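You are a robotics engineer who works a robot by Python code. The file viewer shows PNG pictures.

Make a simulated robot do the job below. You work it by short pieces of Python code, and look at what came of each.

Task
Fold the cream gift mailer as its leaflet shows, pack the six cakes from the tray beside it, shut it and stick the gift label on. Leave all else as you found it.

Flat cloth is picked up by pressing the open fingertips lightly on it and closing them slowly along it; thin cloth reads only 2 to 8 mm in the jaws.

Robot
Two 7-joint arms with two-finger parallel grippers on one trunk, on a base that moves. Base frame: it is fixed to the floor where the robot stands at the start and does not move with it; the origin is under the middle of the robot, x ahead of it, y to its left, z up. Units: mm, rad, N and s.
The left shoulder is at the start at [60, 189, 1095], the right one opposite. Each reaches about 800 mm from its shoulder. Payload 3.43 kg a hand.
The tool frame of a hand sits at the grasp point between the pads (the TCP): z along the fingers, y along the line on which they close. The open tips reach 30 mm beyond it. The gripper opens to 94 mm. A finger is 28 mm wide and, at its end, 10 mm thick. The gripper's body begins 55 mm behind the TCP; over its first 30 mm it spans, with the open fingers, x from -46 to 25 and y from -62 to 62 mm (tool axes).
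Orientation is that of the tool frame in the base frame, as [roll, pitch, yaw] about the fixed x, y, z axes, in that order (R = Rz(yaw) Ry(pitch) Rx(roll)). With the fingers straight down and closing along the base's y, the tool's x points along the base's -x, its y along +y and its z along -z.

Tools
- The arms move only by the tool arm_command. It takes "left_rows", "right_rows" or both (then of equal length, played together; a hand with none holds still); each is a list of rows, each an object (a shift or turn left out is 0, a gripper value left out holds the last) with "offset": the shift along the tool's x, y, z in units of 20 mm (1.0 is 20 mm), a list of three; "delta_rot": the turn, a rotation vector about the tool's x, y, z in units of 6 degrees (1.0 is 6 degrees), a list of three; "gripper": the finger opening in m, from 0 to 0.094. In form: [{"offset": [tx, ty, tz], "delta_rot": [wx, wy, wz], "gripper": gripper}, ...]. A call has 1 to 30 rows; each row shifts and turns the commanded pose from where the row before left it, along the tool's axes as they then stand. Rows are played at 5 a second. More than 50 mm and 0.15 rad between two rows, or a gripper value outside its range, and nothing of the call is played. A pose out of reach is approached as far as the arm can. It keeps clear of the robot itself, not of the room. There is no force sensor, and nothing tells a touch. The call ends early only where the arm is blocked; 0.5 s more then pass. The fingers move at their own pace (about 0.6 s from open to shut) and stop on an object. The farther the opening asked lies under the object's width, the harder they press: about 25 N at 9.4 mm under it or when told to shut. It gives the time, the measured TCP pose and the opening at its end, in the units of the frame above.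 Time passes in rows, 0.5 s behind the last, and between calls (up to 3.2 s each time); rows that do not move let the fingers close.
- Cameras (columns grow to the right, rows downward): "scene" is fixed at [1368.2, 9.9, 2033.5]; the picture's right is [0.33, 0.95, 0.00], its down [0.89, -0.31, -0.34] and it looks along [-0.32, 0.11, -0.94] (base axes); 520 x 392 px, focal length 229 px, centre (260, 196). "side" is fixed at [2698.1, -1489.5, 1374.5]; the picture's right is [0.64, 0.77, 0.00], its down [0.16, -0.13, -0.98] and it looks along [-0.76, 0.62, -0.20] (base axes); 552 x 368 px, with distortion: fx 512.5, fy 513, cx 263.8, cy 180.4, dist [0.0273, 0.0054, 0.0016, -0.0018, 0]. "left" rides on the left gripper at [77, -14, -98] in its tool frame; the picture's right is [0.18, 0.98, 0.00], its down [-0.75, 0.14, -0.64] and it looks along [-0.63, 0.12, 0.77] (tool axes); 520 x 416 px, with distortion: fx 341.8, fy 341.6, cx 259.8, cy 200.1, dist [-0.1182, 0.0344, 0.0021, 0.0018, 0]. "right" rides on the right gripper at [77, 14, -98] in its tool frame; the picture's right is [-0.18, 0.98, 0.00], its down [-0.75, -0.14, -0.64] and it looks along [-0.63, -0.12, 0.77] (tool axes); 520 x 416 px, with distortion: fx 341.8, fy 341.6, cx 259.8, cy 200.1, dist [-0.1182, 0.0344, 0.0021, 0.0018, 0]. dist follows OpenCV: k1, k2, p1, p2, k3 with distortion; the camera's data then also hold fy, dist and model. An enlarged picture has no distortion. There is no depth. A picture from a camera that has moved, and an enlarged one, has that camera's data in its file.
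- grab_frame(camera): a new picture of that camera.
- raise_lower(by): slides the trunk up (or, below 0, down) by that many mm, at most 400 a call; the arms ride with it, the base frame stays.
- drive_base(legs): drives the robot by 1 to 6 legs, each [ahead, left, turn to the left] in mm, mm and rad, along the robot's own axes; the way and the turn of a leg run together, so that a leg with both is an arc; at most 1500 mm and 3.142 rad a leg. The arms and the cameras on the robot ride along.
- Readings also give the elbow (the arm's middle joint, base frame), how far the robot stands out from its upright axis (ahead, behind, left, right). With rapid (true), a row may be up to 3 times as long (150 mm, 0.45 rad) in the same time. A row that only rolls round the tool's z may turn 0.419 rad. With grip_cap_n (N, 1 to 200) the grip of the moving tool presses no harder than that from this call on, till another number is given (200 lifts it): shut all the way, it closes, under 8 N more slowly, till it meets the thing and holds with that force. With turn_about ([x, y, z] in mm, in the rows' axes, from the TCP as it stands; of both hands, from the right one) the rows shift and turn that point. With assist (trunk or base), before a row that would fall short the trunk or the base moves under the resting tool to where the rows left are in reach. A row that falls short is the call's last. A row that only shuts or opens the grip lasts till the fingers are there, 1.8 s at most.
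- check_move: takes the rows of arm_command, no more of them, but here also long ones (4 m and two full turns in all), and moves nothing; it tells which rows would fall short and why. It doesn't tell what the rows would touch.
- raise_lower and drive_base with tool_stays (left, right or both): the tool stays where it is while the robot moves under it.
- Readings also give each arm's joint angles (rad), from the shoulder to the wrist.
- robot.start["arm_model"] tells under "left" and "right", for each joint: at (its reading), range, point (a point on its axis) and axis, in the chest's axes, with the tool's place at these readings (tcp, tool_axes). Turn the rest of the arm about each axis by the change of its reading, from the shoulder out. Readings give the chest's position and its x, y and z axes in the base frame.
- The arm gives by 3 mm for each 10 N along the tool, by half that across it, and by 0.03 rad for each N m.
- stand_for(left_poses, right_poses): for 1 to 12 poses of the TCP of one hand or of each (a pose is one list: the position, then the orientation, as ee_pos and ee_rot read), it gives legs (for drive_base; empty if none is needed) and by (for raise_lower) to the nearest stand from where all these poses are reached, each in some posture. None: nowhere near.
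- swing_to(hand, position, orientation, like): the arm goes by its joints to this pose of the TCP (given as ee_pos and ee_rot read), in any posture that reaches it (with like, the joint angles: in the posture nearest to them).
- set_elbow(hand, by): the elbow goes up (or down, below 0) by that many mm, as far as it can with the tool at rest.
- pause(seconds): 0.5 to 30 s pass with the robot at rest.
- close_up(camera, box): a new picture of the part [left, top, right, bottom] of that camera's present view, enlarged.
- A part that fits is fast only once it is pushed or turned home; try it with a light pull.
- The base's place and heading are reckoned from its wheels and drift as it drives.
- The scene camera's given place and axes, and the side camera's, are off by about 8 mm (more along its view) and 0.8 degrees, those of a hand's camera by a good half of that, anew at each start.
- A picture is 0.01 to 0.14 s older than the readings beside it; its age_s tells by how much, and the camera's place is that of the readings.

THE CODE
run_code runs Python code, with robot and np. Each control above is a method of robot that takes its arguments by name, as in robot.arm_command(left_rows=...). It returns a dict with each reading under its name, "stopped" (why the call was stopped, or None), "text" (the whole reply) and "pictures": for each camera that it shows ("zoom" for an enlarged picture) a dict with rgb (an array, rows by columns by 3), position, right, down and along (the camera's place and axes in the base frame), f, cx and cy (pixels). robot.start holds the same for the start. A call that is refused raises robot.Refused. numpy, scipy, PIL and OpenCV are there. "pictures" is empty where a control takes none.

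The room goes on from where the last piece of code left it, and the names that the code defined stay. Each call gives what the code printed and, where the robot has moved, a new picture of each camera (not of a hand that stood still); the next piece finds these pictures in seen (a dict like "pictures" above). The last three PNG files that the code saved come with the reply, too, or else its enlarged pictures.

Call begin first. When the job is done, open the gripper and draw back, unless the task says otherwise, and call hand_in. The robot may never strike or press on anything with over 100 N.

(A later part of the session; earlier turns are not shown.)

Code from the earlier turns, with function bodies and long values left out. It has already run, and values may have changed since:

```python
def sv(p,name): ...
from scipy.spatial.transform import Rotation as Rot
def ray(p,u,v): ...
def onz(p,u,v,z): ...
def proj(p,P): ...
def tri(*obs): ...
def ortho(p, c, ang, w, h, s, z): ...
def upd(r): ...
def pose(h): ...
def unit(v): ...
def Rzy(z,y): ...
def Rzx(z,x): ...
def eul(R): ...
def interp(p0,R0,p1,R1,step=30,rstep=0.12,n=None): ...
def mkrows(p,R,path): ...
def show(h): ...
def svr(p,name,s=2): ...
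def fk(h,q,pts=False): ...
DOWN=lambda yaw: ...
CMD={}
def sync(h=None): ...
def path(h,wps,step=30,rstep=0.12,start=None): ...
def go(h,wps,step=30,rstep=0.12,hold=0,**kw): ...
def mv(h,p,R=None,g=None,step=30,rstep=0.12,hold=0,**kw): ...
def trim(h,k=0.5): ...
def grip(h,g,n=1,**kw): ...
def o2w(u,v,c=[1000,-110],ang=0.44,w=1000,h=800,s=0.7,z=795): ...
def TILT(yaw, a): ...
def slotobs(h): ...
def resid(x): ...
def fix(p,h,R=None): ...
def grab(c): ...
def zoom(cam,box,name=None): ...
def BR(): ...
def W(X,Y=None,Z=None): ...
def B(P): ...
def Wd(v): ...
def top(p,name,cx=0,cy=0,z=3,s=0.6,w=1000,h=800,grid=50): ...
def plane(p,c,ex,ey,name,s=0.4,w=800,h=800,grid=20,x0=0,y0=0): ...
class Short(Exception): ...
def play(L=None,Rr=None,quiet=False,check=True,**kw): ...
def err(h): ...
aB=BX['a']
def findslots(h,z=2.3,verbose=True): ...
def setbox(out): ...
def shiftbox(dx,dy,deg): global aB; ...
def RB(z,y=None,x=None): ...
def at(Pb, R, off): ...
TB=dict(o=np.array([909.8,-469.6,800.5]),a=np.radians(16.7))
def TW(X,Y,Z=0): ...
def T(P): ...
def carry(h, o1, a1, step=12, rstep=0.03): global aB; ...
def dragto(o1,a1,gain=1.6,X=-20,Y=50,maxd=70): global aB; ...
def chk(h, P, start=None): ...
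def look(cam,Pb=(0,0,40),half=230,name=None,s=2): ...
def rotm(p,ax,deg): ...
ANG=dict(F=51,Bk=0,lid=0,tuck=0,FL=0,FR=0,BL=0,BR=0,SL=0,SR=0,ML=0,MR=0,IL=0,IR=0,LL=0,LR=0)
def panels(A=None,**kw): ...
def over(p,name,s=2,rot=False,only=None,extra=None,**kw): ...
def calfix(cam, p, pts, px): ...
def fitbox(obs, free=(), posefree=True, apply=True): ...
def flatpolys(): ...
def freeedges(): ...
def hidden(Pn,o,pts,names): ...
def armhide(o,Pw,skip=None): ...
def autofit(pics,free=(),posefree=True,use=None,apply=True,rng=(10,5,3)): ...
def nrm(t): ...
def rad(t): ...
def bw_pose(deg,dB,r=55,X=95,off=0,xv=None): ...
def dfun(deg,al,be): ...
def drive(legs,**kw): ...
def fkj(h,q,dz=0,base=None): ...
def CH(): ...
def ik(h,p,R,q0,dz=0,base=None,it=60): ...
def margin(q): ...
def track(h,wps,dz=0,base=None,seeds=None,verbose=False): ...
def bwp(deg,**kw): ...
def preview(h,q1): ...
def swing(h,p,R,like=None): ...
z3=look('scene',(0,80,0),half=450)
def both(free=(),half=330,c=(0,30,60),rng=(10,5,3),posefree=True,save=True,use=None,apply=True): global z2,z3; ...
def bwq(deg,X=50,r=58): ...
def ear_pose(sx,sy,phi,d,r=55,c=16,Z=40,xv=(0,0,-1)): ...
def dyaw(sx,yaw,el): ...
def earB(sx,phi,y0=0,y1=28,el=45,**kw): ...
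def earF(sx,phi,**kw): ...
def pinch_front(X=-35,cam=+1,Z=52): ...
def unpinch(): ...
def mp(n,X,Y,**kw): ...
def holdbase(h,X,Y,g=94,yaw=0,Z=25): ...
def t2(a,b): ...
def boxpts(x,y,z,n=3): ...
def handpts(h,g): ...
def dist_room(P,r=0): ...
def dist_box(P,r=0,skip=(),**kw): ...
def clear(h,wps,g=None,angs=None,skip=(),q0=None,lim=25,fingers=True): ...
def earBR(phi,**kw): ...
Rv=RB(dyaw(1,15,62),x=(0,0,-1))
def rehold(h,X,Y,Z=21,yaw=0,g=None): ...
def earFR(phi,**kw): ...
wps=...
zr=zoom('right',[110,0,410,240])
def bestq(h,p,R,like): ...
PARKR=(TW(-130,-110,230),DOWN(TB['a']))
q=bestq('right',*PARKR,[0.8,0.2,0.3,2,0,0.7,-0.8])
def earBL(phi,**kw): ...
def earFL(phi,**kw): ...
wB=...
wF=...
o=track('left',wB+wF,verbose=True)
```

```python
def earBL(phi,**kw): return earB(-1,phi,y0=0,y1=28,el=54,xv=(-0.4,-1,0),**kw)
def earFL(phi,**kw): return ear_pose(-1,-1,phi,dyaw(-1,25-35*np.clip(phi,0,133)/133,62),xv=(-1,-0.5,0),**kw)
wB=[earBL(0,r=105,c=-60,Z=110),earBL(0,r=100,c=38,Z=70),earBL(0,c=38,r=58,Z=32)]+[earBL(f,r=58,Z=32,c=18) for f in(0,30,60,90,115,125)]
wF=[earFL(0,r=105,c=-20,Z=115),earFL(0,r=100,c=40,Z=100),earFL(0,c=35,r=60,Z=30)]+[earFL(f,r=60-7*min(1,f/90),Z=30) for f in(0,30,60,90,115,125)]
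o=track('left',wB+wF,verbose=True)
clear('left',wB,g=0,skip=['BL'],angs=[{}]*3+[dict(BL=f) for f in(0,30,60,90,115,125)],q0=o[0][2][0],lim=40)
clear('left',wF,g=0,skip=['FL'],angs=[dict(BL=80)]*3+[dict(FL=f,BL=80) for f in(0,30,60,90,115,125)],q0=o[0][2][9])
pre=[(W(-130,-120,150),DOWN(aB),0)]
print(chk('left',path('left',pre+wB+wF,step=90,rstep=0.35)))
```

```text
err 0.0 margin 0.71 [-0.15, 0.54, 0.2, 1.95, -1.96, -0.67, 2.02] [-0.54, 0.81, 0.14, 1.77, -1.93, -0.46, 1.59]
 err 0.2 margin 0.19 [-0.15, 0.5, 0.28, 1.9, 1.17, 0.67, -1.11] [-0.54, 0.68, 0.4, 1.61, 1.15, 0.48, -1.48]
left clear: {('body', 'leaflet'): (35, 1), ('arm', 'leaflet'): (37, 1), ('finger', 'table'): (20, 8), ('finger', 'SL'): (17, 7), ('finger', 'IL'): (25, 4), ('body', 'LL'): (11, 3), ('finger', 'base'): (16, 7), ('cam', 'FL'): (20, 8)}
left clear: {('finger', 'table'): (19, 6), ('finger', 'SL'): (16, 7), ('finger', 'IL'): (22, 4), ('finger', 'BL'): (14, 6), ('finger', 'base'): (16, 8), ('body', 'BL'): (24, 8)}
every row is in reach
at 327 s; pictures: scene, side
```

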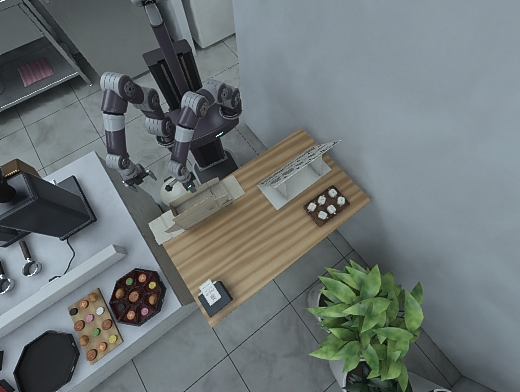

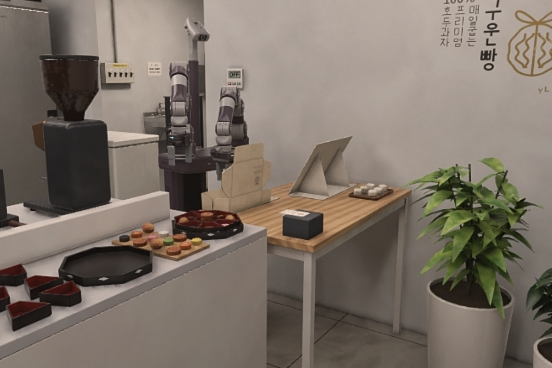

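```python
go('left',[(W(-130,-110,150),DOWN(aB),0),(W(-200,-60,150),None)],rstep=0.14,quiet=True)
mv('right',W(60,-40,160),DOWN(aB),quiet=True)
holdbase('right',20,0,Z=20)
clear('left',wB[:3],g=0,lim=30)
go('left',wB[:3],step=25,quiet=True)
go('left',[earBL(f,r=58,Z=32,c=18) for f in(0,15,30,45,60,75,90,105,115,124)],step=12,rstep=0.1,hold=2)
zl=zoom('left',[110,0,410,240]); over(zl,'c.png',rot=True,BL=122)
both([],save=False)
go('left',[earBL(f,r=58,Z=32,c=18) for f in(110,95,80,60)],step=15,rstep=0.1,quiet=True)
Rvl=RB(dyaw(-1,15,62),x=(-1,-0.3,0))
mv('left',at([-195,-15,110],Rvl,[0,0,30]),Rvl,g=94,hold=2)
ANG['BL']=80; both([],save=False); over(z3,'b.png')
zl=zoom('left',[110,0,410,240]); autofit([(zl,'left')],['BL'],posefree=False,use=['BL'],rng=(15,8,4)); over(zl,'a.png',rot=True)
```

```text
right B [20.2 -1.2 32. ] errB [ 0.2 -1.2 12. ] rerr [0.001, -0.001, 0.0] g 94.0 q [0.14, 0.54, 0.58, 1.62, 0.0, 0.4, -0.22] t 336.4
left clear: {('finger', 'BL'): (11, 2), ('body', 'LL'): (18, 2), ('finger', 'table'): (22, 2)}
left B [-108.2    9.4   53.8] errB [ 1.  -1.3  0.8] rerr [0.003, 0.001, 0.003] g 0.0 q [-0.56, 0.25, 1.21, 1.14, 1.72, 0.27, -1.27] t 344.6
autofit [-0.   0.5 -0. ] {} n [148, 181] med 0.79
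box moved -0.0 0.5 -0.02 -> [ 899.  -198.6  800.5] 13.250673430092732
left B [-208.8  -21.7  136.8] errB [-0.2 -3.1  0.3] rerr [-0.0, -0.004, 0.002] g 93.9 q [-0.36, -0.07, 1.08, 1.53, 0.96, 0.46, -1.68] t 349.0
autofit [ 0.5 -0.4  0.1] {} n [169, 188] med 0.74
box moved 0.5 -0.4 0.11 -> [ 898.8 -199.2  800.5] 13.356590745202139
autofit [-0. -0.  0.] {'BL': 78.6} n [24] med 1.12
at 349 s; pictures: scene, right, left, side, c.png, b.png, a.png
```

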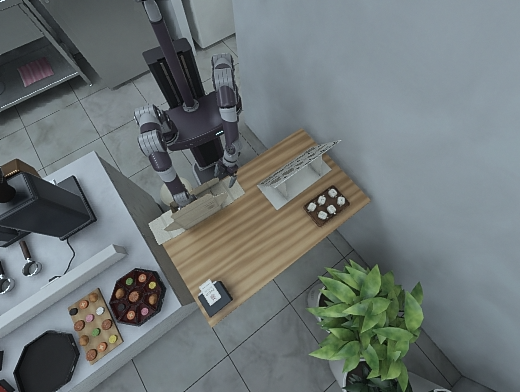

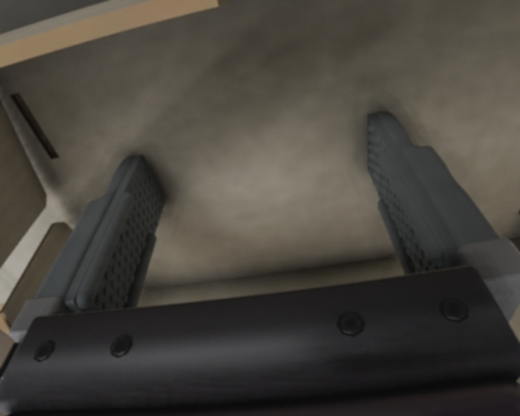

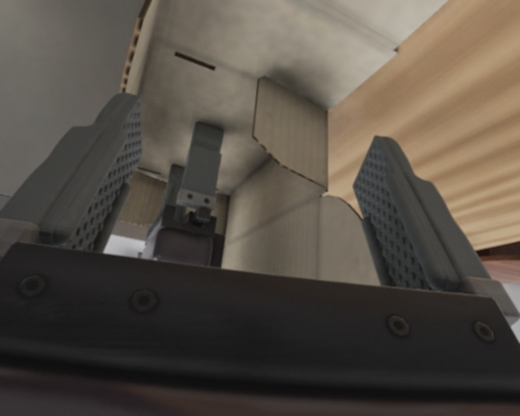

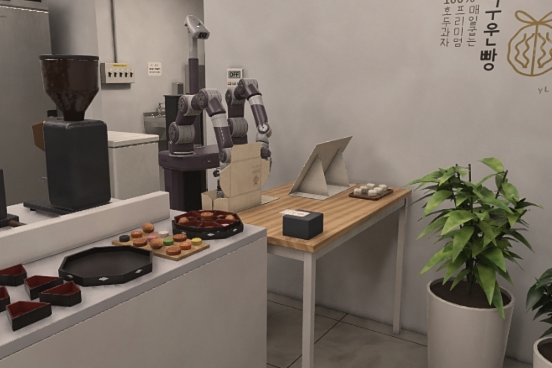

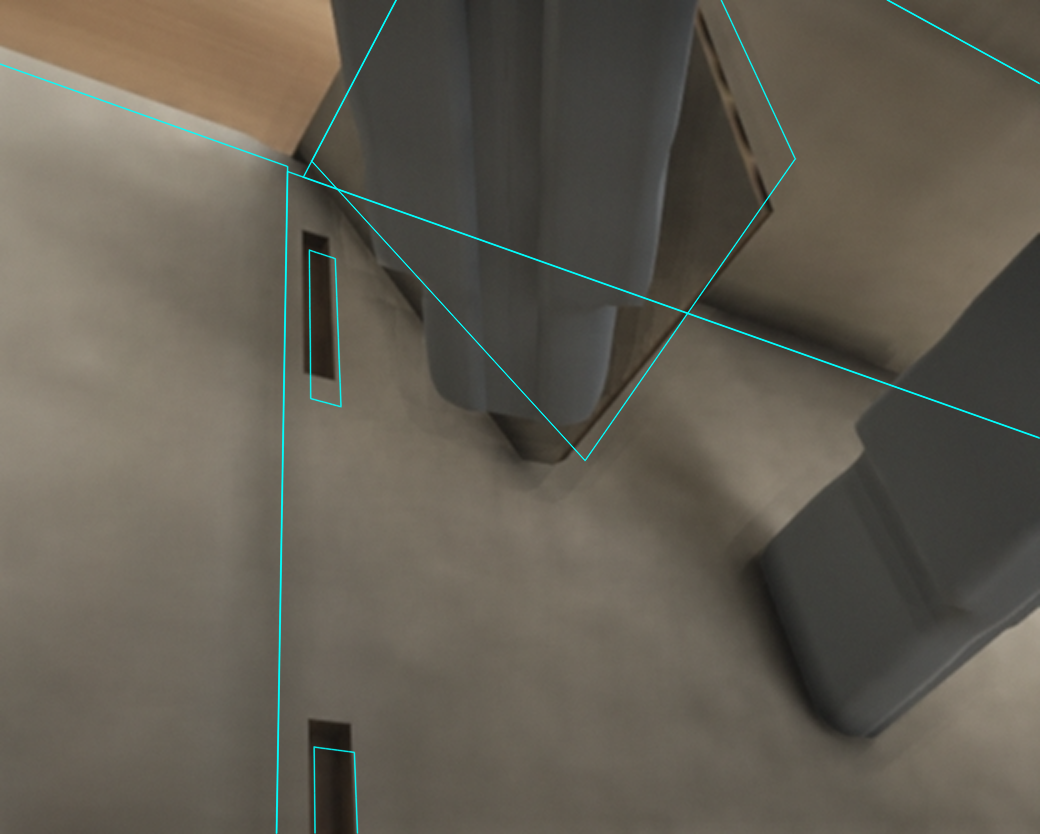

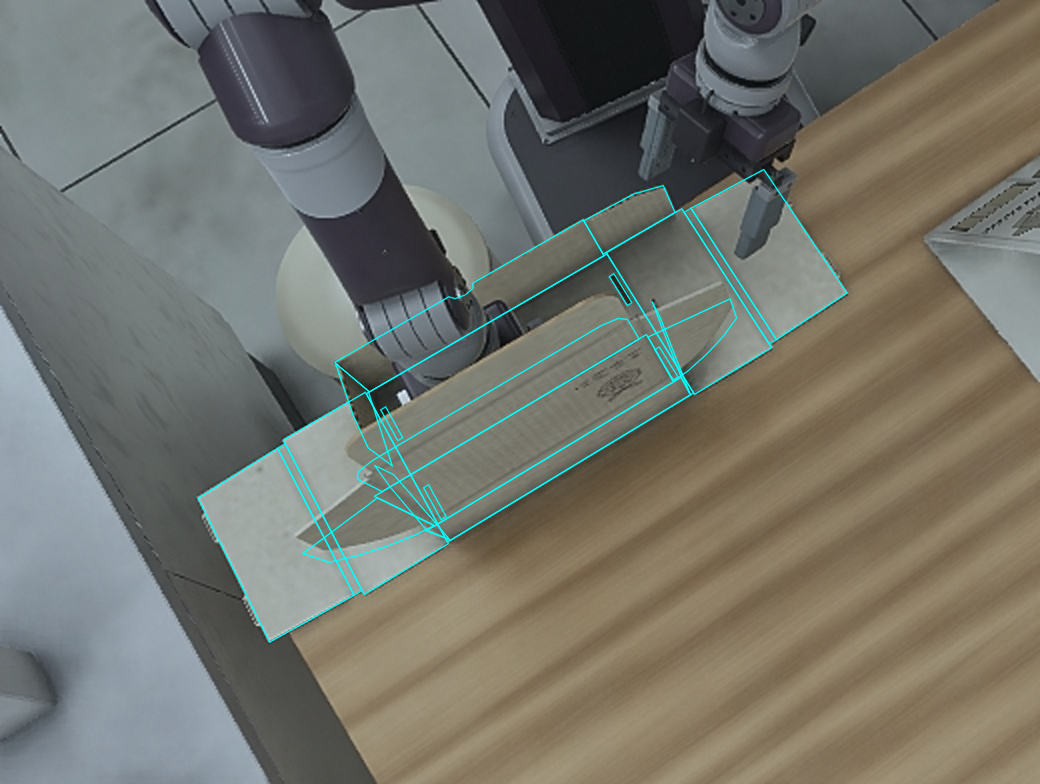

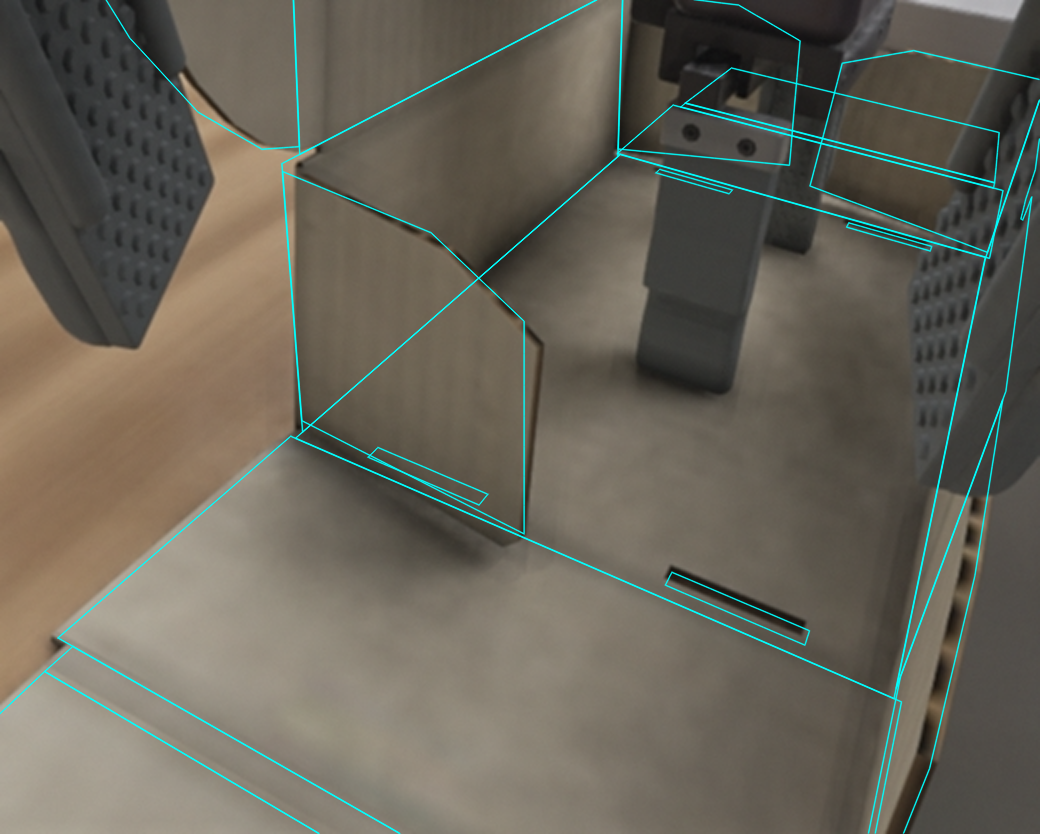

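```python
ANG.update(Bk=89,lid=1)
both(['Bk','lid'],save=False,rng=(15,8,4))
grip('left',0,quiet=True)
wF=[earFL(0,r=105,c=-20,Z=115),earFL(0,r=100,c=40,Z=100),earFL(0,c=35,r=60,Z=30)]
go('left',wF,step=25,quiet=True)
go('left',[earFL(f,r=60-7*min(1,f/90),Z=30) for f in(0,15,30,45,60,75,90,105,115,125)],step=12,rstep=0.1,hold=2)
go('left',[earFL(f,r=53,Z=30) for f in(110,95,80,60)],step=15,rstep=0.1,quiet=True)
mv('left',at([-195,-15,110],Rvl,[0,0,30]),Rvl,g=94,hold=2)
ANG['FL']=80; both(['FL','F','Bk','lid'],save=False); over(z3,'b.png')
zl=zoom('left',[110,0,410,240]); autofit([(zl,'left')],['BL','FL'],posefree=False,use=['BL','FL'],rng=(15,8,4),apply=False); over(zl,'a.png',rot=True)
```

```text
autofit [-1.   0.   0.1] {'Bk': 86.1, 'lid': 3.6} n [211, 261] med 0.8
box moved -1.0 0.0 0.08 -> [ 898.5 -198.1  800.5] 13.435098426726785
left B [-106.4  -20.9   51.6] errB [ 1.4  0.3 -1.4] rerr [-0.004, 0.003, -0.002] g 0.2 q [-0.55, 0.73, 0.39, 1.6, 1.18, 0.46, -1.5] t 357.1
left B [-208.3  -20.6  136.2] errB [ 0.3 -2.  -0.3] rerr [0.001, 0.001, 0.003] g 93.9 q [-0.36, 0.24, 0.59, 1.88, 1.3, 0.38, -2.05] t 361.0
autofit [ 0.2  0.4 -0. ] {'FL': 83.8, 'F': 85.8, 'Bk': 86.2, 'lid': 3.5} n [217, 258] med 0.71
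box moved 0.2 0.4 -0.03 -> [ 898.9 -198.2  800.5] 13.401177142258172
autofit [-0.  0. -0.] {'BL': 77.4, 'FL': 80.8} n [48] med 0.58
at 361 s; pictures: scene, side, b.png, a.png
```

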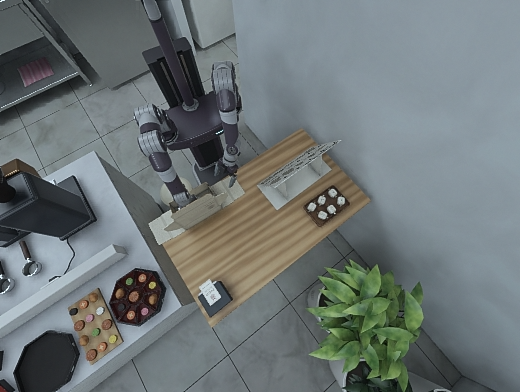

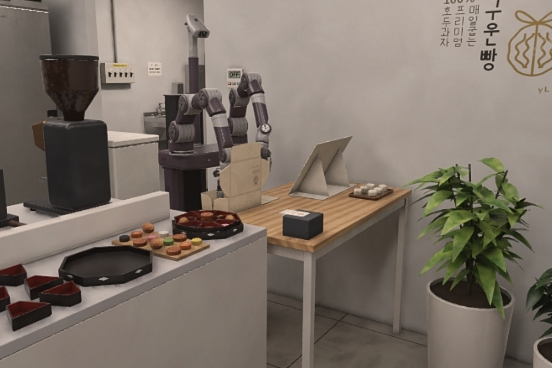

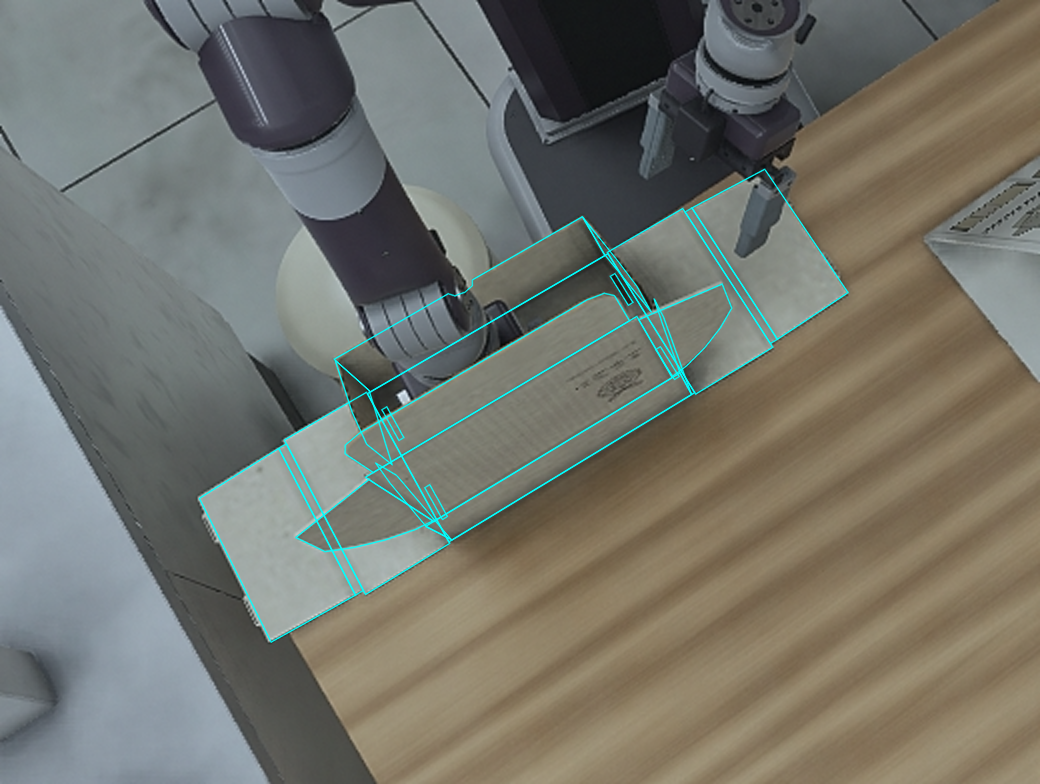

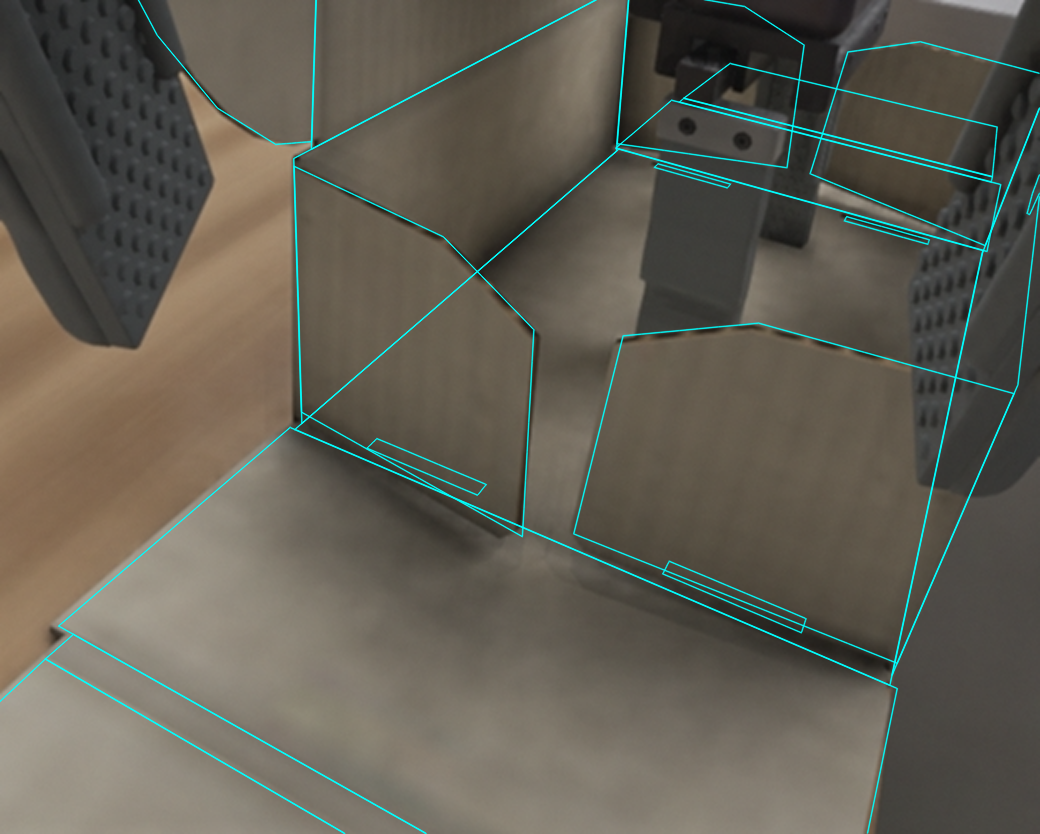

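```python
ANG.update(FL=81,BL=78,Bk=86.2,lid=3.5,F=86)
def side_pt(th,psi,s,off=2.5):
    # (X,Z) of a point on the inner wall's outer face, right-side convention
    th=np.radians(th); ps=np.radians(psi)
    e=lambda a:np.array([np.cos(a),np.sin(a)])
    return np.array([116,1.])+76*e(th)+7*e(th+ps/2)+s*e(th+ps)-off*e(th+ps+np.pi/2)
def side_R(sx,el,yaw=0): return RB(dyaw(sx,yaw,el),x=(0,-1,0))
def side_pose(sx,XZ,el,yaw=0,g=0,corner='back',Y=0):
    R=side_R(sx,el,yaw); k=np.sign(R[:,1]@Wd([-sx,0,0.3]))  # tool y toward the inner finger
    off=[0,k*(g/2+(9 if corner=='back' else 0)),30]
    return at([sx*XZ[0],Y,XZ[1]],R,off),R,g
def A_(sx,th,psi):
    n='L' if sx<0 else 'R'; return {'S'+n:th,'M'+n:psi/2,'I'+n:psi/2}
stg=[(15,3,45,18),(30,12,45,18),(45,22,48,15),(60,28,52,10),(75,32,58,5),(88,36,65,0),(90,55,72,0),(90,75,75,0)]
wl=[side_pose(-1,(300,45),45,18),side_pose(-1,(290,20),45,18),side_pose(-1,(250,20),45,18)]+[side_pose(-1,side_pt(th,ps,52),el,yw) for th,ps,el,yw in stg]
o=track('left',wl,verbose=True)
clear('left',wl,angs=[A_(-1,18,0)]*3+[A_(-1,th,ps) for th,ps,_,_ in stg],skip=['IL'],lim=35)
print(chk('left',path('left',wl,step=60,rstep=0.3)))
```

```text
err 0.0 margin 0.2 [0.16, 0.38, 0.92, 1.71, 1.67, 0.76, -1.61] [-0.66, 0.76, 0.11, 1.54, 0.36, 0.58, 0.45]
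 err 115.9 margin 0.0 [0.16, 0.58, 0.6, 1.93, -1.37, -0.78, 1.39] [-0.65, 0.87, -0.11, 1.66, -2.77, -0.57, 3.0]
left clear: {('finger', 'table'): (6, 2), ('finger', 'apron'): (35, 2), ('body', 'LL'): (33, 10), ('body', 'lid'): (34, 10), ('body', 'tuck'): (34, 10)}
every row is in reach
at 361 s; pictures: scene, side
```

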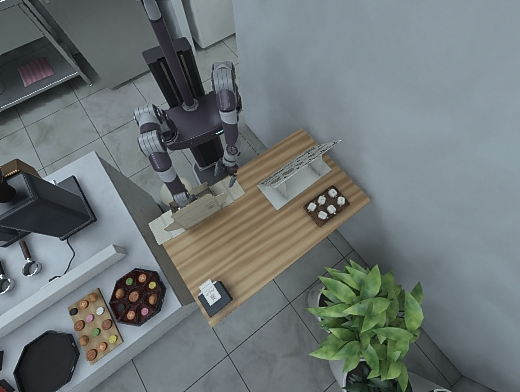

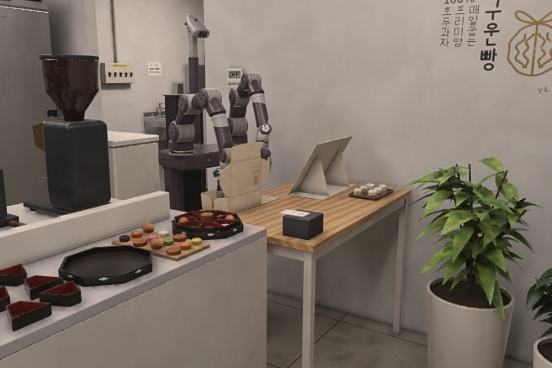

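```python
def pinch_front(h='left',X=-35,cam=+1,Z=52):
    p,R=CMD[h]
    if B(p)[2]<120:
        mv(h,p+[0,0,20],step=10,quiet=True); q=p.copy(); q[2]=800.5+135; mv(h,q,quiet=True)
    y=-75.5-50*np.cos(np.radians(ANG['F']))
    mv(h,W(X,y,135),DOWN(aB+cam*np.pi/2),g=40,rstep=0.14,hold=2,quiet=True); trim(h)
    mv(h,W(X,y,Z),step=20,hold=1,quiet=True); grip(h,0,grip_cap_n=30)
def unpinch(h='left'):
    grip(h,40,n=2,quiet=True); p,R=CMD[h]; mv(h,p+[0,0,85],step=20,quiet=True)
go('left',[wl[0],side_pose(-1,(292,18),45,18)],step=20,hold=1); trim('left')
pinch_front('right',X=35)
p0r,R0r=CMD['right']
M=Rot.from_rotvec(Wd([0,1,0])*np.radians(5.5)).as_matrix(); c=W(255,0,0)
mv('right',c+M@(p0r-c)+[0,0,2],M@R0r,step=5,rstep=0.02,hold=2)
z2=look('side',(-80,0,50),half=260); over(z2,'a.png')
pl=grab('left'); over(pl,'b.png',rot=True)
```

```text
left B [-317.6   -6.8   33.8] errB [ 1.1 -0.2  0.8] rerr [0.004, -0.004, -0.004] g 0.0 q [0.14, 0.56, 0.82, 1.74, 1.8, 0.78, -1.77] t 364.2
right B [ 34.5 -78.7  51.9] errB [-0.5  0.3 -0.1] rerr [-0.002, 0.001, -0.0] g 7.1 q [0.24, 0.27, 0.72, 1.86, 0.0, 0.29, -1.9] t 371.9
right B [ 39.4 -79.4  74.8] errB [-1.6 -0.4 -0. ] rerr [0.002, 0.002, -0.002] g 7.1 q [0.32, 0.23, 0.69, 1.85, 0.23, 0.42, -2.18] t 373.4
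at 373 s; pictures: scene, right, left, side, a.png, b.png
```

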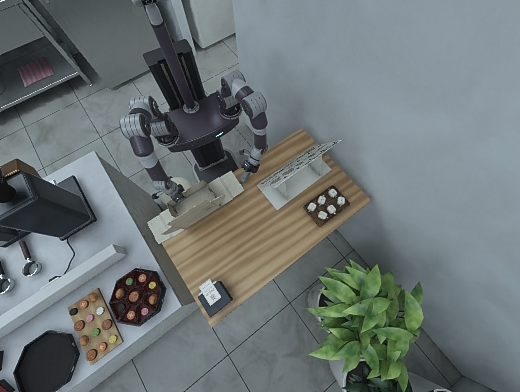

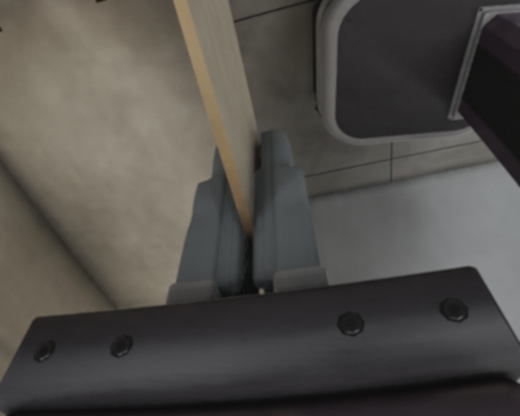

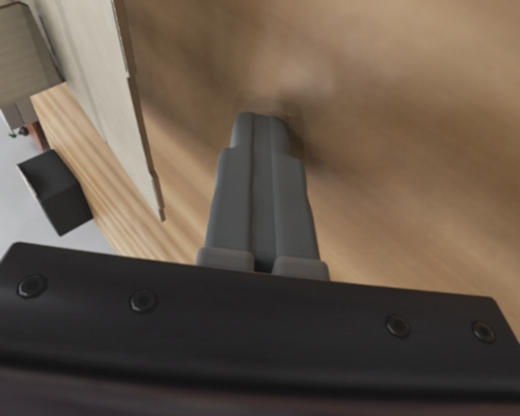

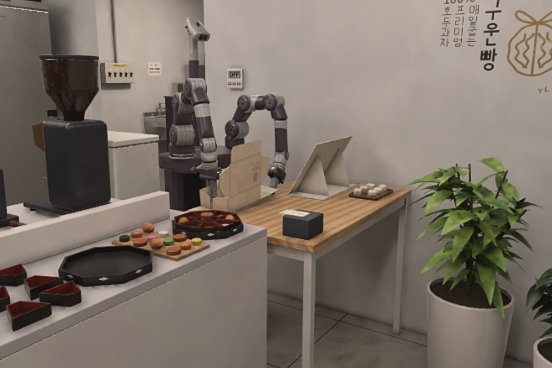

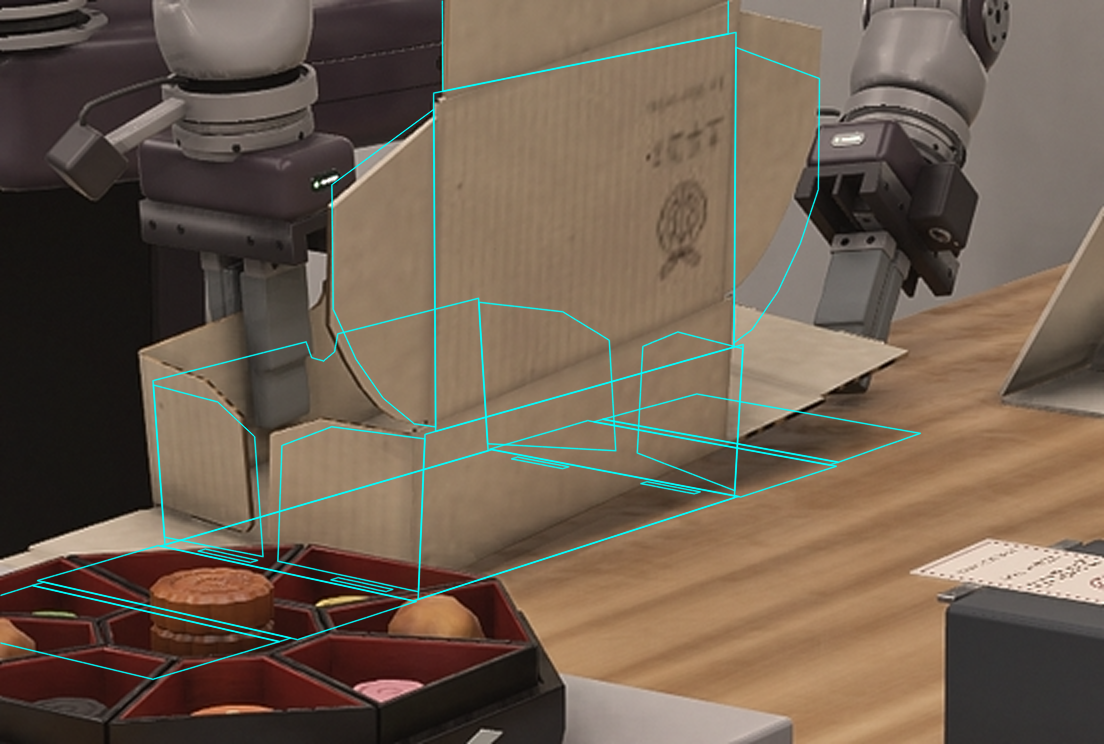

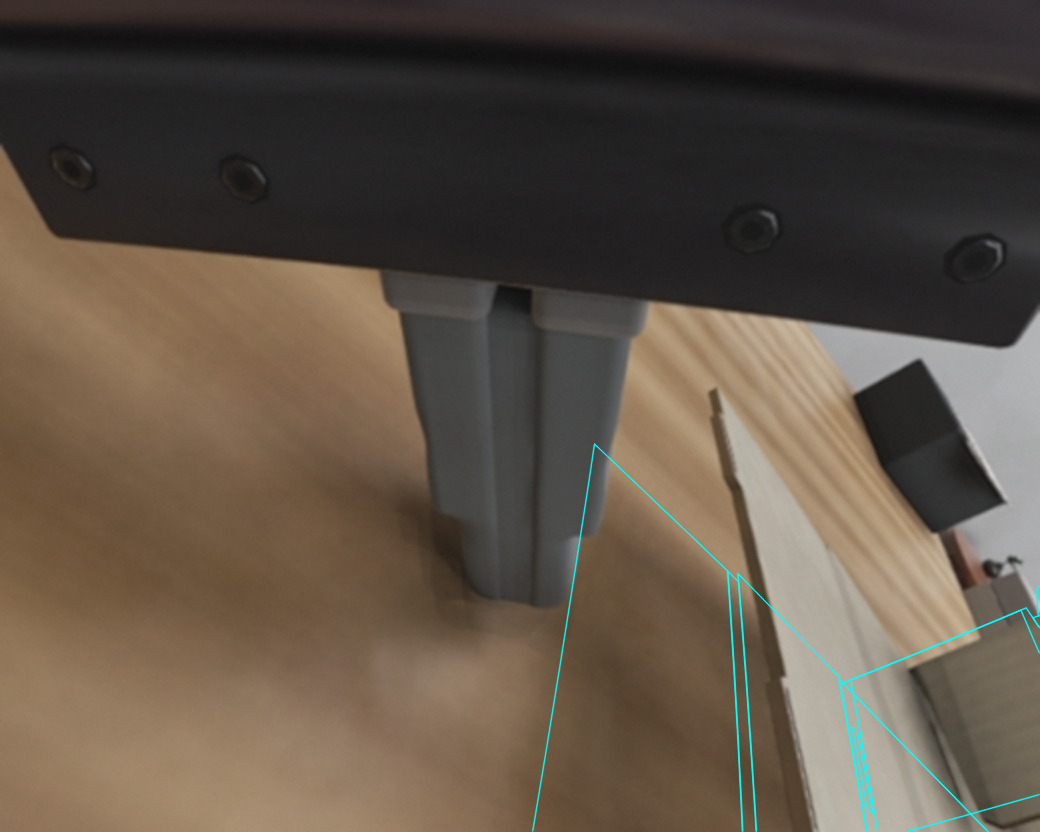

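```python
go('left',[side_pose(-1,(250,18),45,18)],step=10,hold=1)
mv('right',p0r,R0r,step=5,rstep=0.02,hold=1)
unpinch('right')
holdbase('right',45,-5,Z=20)
ANG.update(A_(-1,10,5)); both(['SL','IL'],c=(-60,20,60),rng=(20,10,5,3),save=False); over(z2,'a.png'); over(z3,'b.png')
```

```text
left B [-276.8   -7.1   33.2] errB [-0.1 -0.5  0.2] rerr [-0.002, 0.001, 0.002] g 0.0 q [-0.0, 0.47, 0.83, 1.78, 1.92, 0.76, -1.72] t 375.4
right B [ 34.6 -80.9  51.2] errB [-0.4 -1.9 -0.8] rerr [0.001, 0.002, -0.001] g 7.1 q [0.25, 0.27, 0.72, 1.87, 0.0, 0.28, -1.9] t 376.8
right B [44.7 -5.8 32.7] errB [-0.3 -0.8 12.7] rerr [0.005, 0.001, 0.004] g 93.5 q [0.21, 0.52, 0.61, 1.59, 0.0, 0.42, -0.3] t 384.1
autofit [ 7.3 -4.1 -0.8] {'SL': 12.0, 'IL': -3.1} n [197, 242] med 0.99
box moved 7.3 -4.1 -0.77 -> [ 896.6 -206.3  800.5] 12.633342565982058
at 384 s; pictures: scene, right, left, side, a.png, b.png
```

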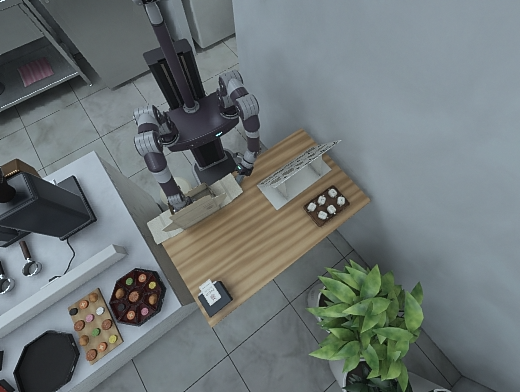

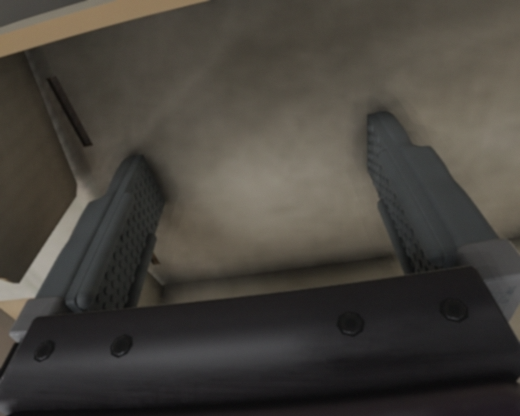

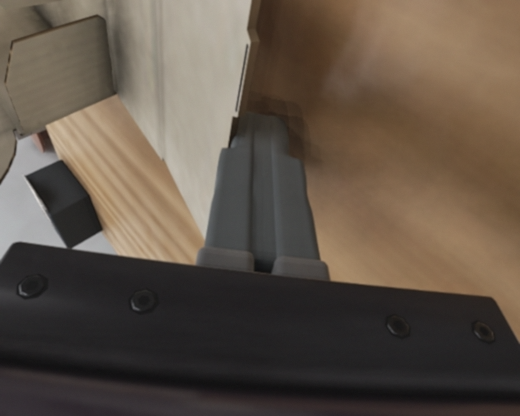

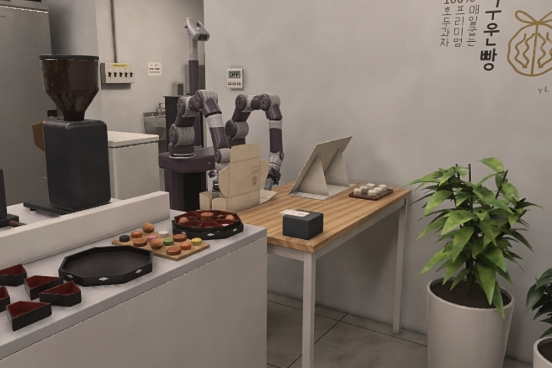

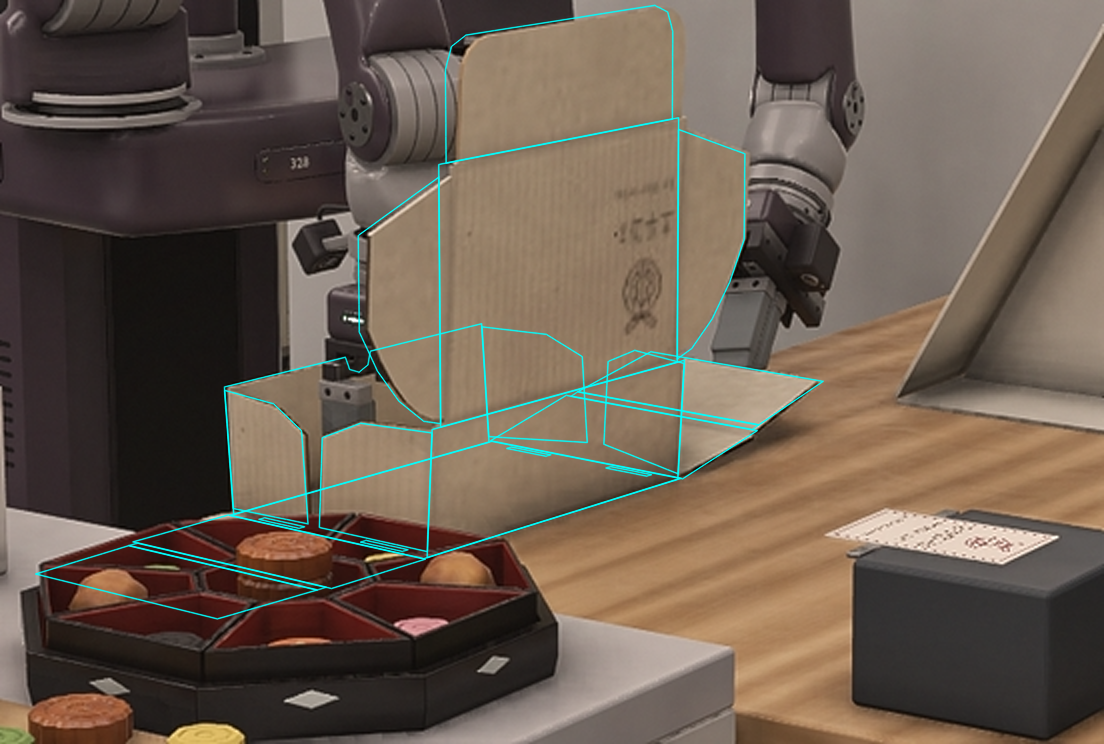

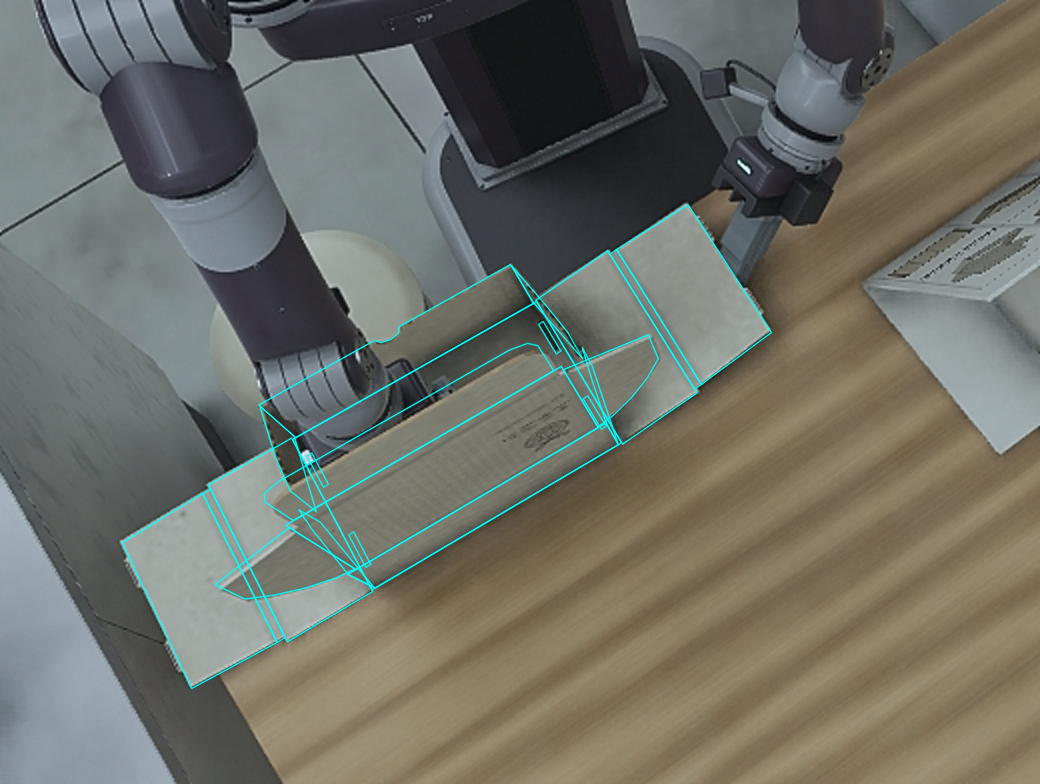

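```python
ANG.update(lid=1.5)
stg=[(14,4,45,18),(22,10,45,18),(30,14,45,18),(38,20,46,17),(45,24,48,15),(52,27,50,12),(60,30,52,10)]
go('left',[side_pose(-1,side_pt(th,ps,50),el,yw) for th,ps,el,yw in stg],step=10,rstep=0.08,hold=2)
ANG.update(A_(-1,60,30)); both(['SL','IL','Bk','lid','F'],c=(-60,20,80),rng=(20,10,5,3),save=False); over(z3,'b.png')
pl=grab('left'); over(pl,'a.png',rot=True)
```

```text
left B [-184.9   -5.3  141.8] errB [-1.3 -2.1  0.1] rerr [0.002, 0.004, 0.001] g 0.0 q [-0.34, 0.37, 0.41, 1.91, 1.49, 0.54, -0.92] t 389.3
autofit [-0.5 -2.6  0.7] {'SL': 64.4, 'IL': 1.5, 'Bk': 80.0, 'lid': 4.2, 'F': 85.5} n [199, 260] med 0.74
box moved -0.5 -2.6 0.65 -> [ 893.9 -206.4  800.5] 13.285188590050039
at 389 s; pictures: scene, left, side, b.png, a.png
```

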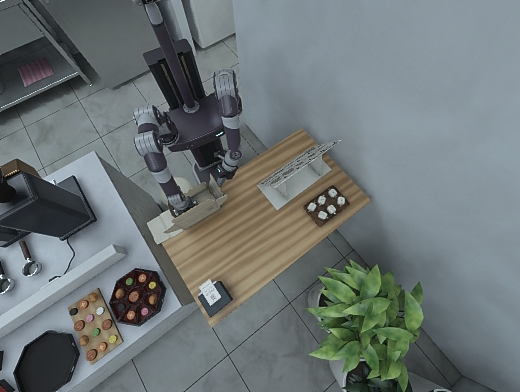

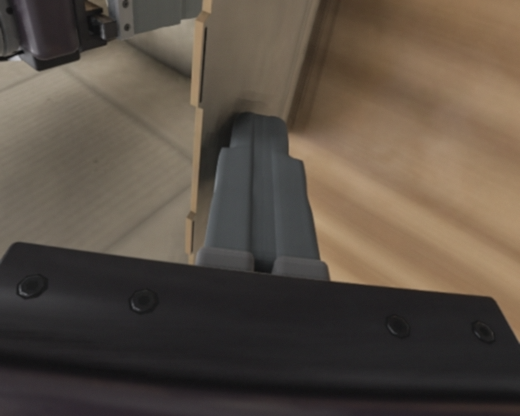

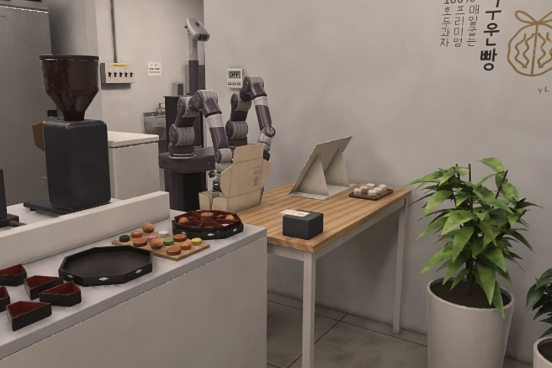

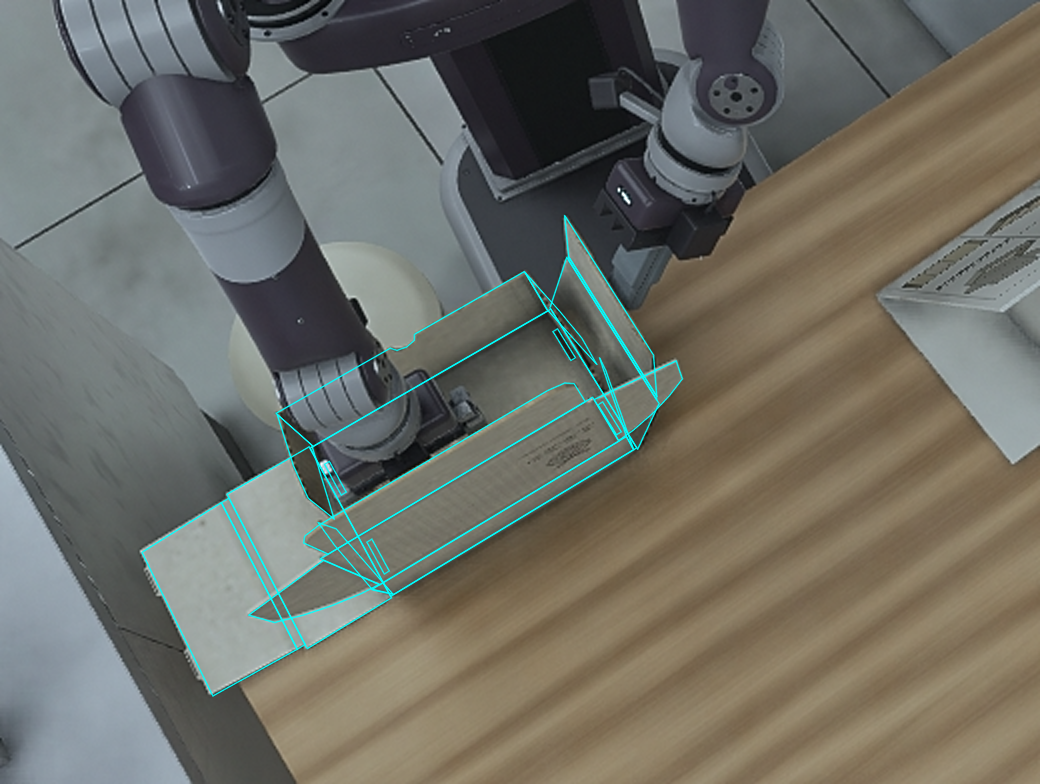

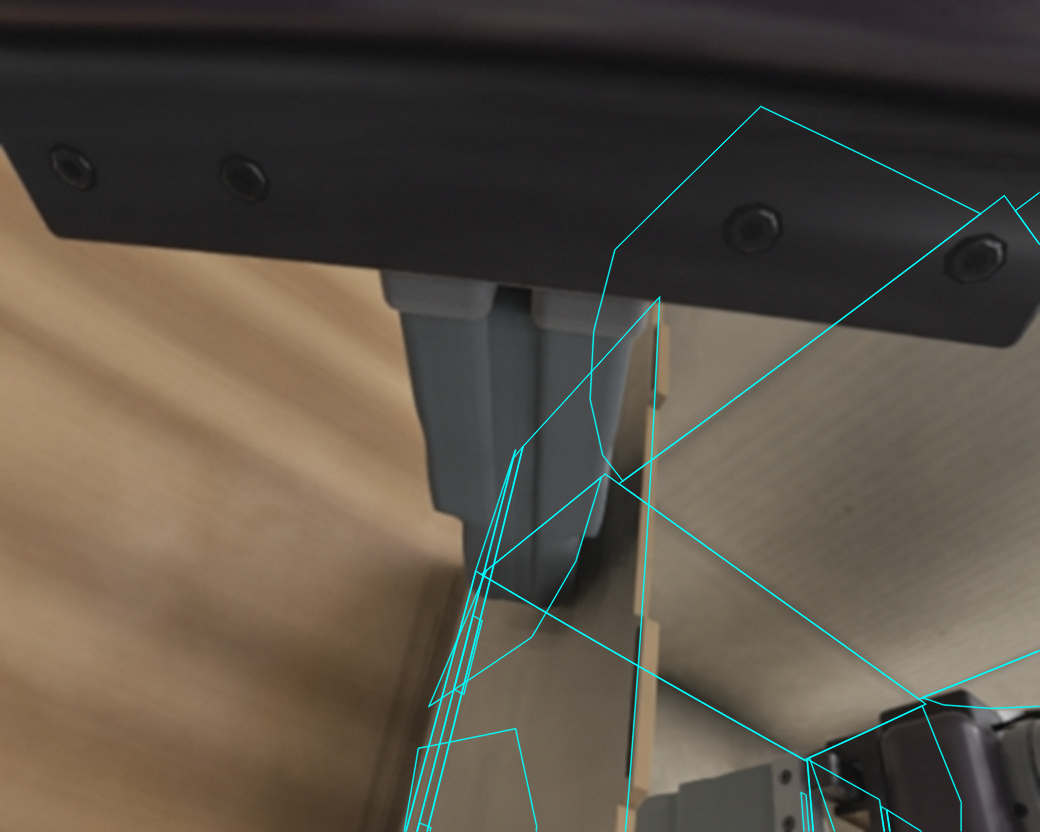

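```python
stg=[(68,22,55,8),(76,24,58,5),(84,26,62,2),(90,30,65,0),(90,42,68,0)]
go('left',[side_pose(-1,side_pt(th,ps,50),el,yw) for th,ps,el,yw in stg],step=8,rstep=0.08,hold=2)
ANG.update(A_(-1,88,45)); ANG.update(BL=89,FL=89); both(['SL','IL','Bk','lid','F'],c=(-60,20,80),rng=(20,10,5,3),save=False); over(z3,'b.png')
pl=grab('left'); over(pl,'a.png',rot=True)
```

```text
left B [-101.4    1.   147.7] errB [0.  1.  0.9] rerr [-0.001, 0.005, 0.003] g 0.0 q [-0.6, 0.66, 0.04, 1.74, 0.59, 0.54, 0.19] t 392.4
autofit [-0.3 -0.2  0. ] {'SL': 93.1, 'IL': 10.7, 'Bk': 80.0, 'lid': 4.1, 'F': 86.0} n [197, 205] med 0.63
box moved -0.3 -0.2 0.01 -> [ 893.6 -206.1  800.5] 13.295895423246431
at 392 s; pictures: scene, left, side, b.png, a.png
```

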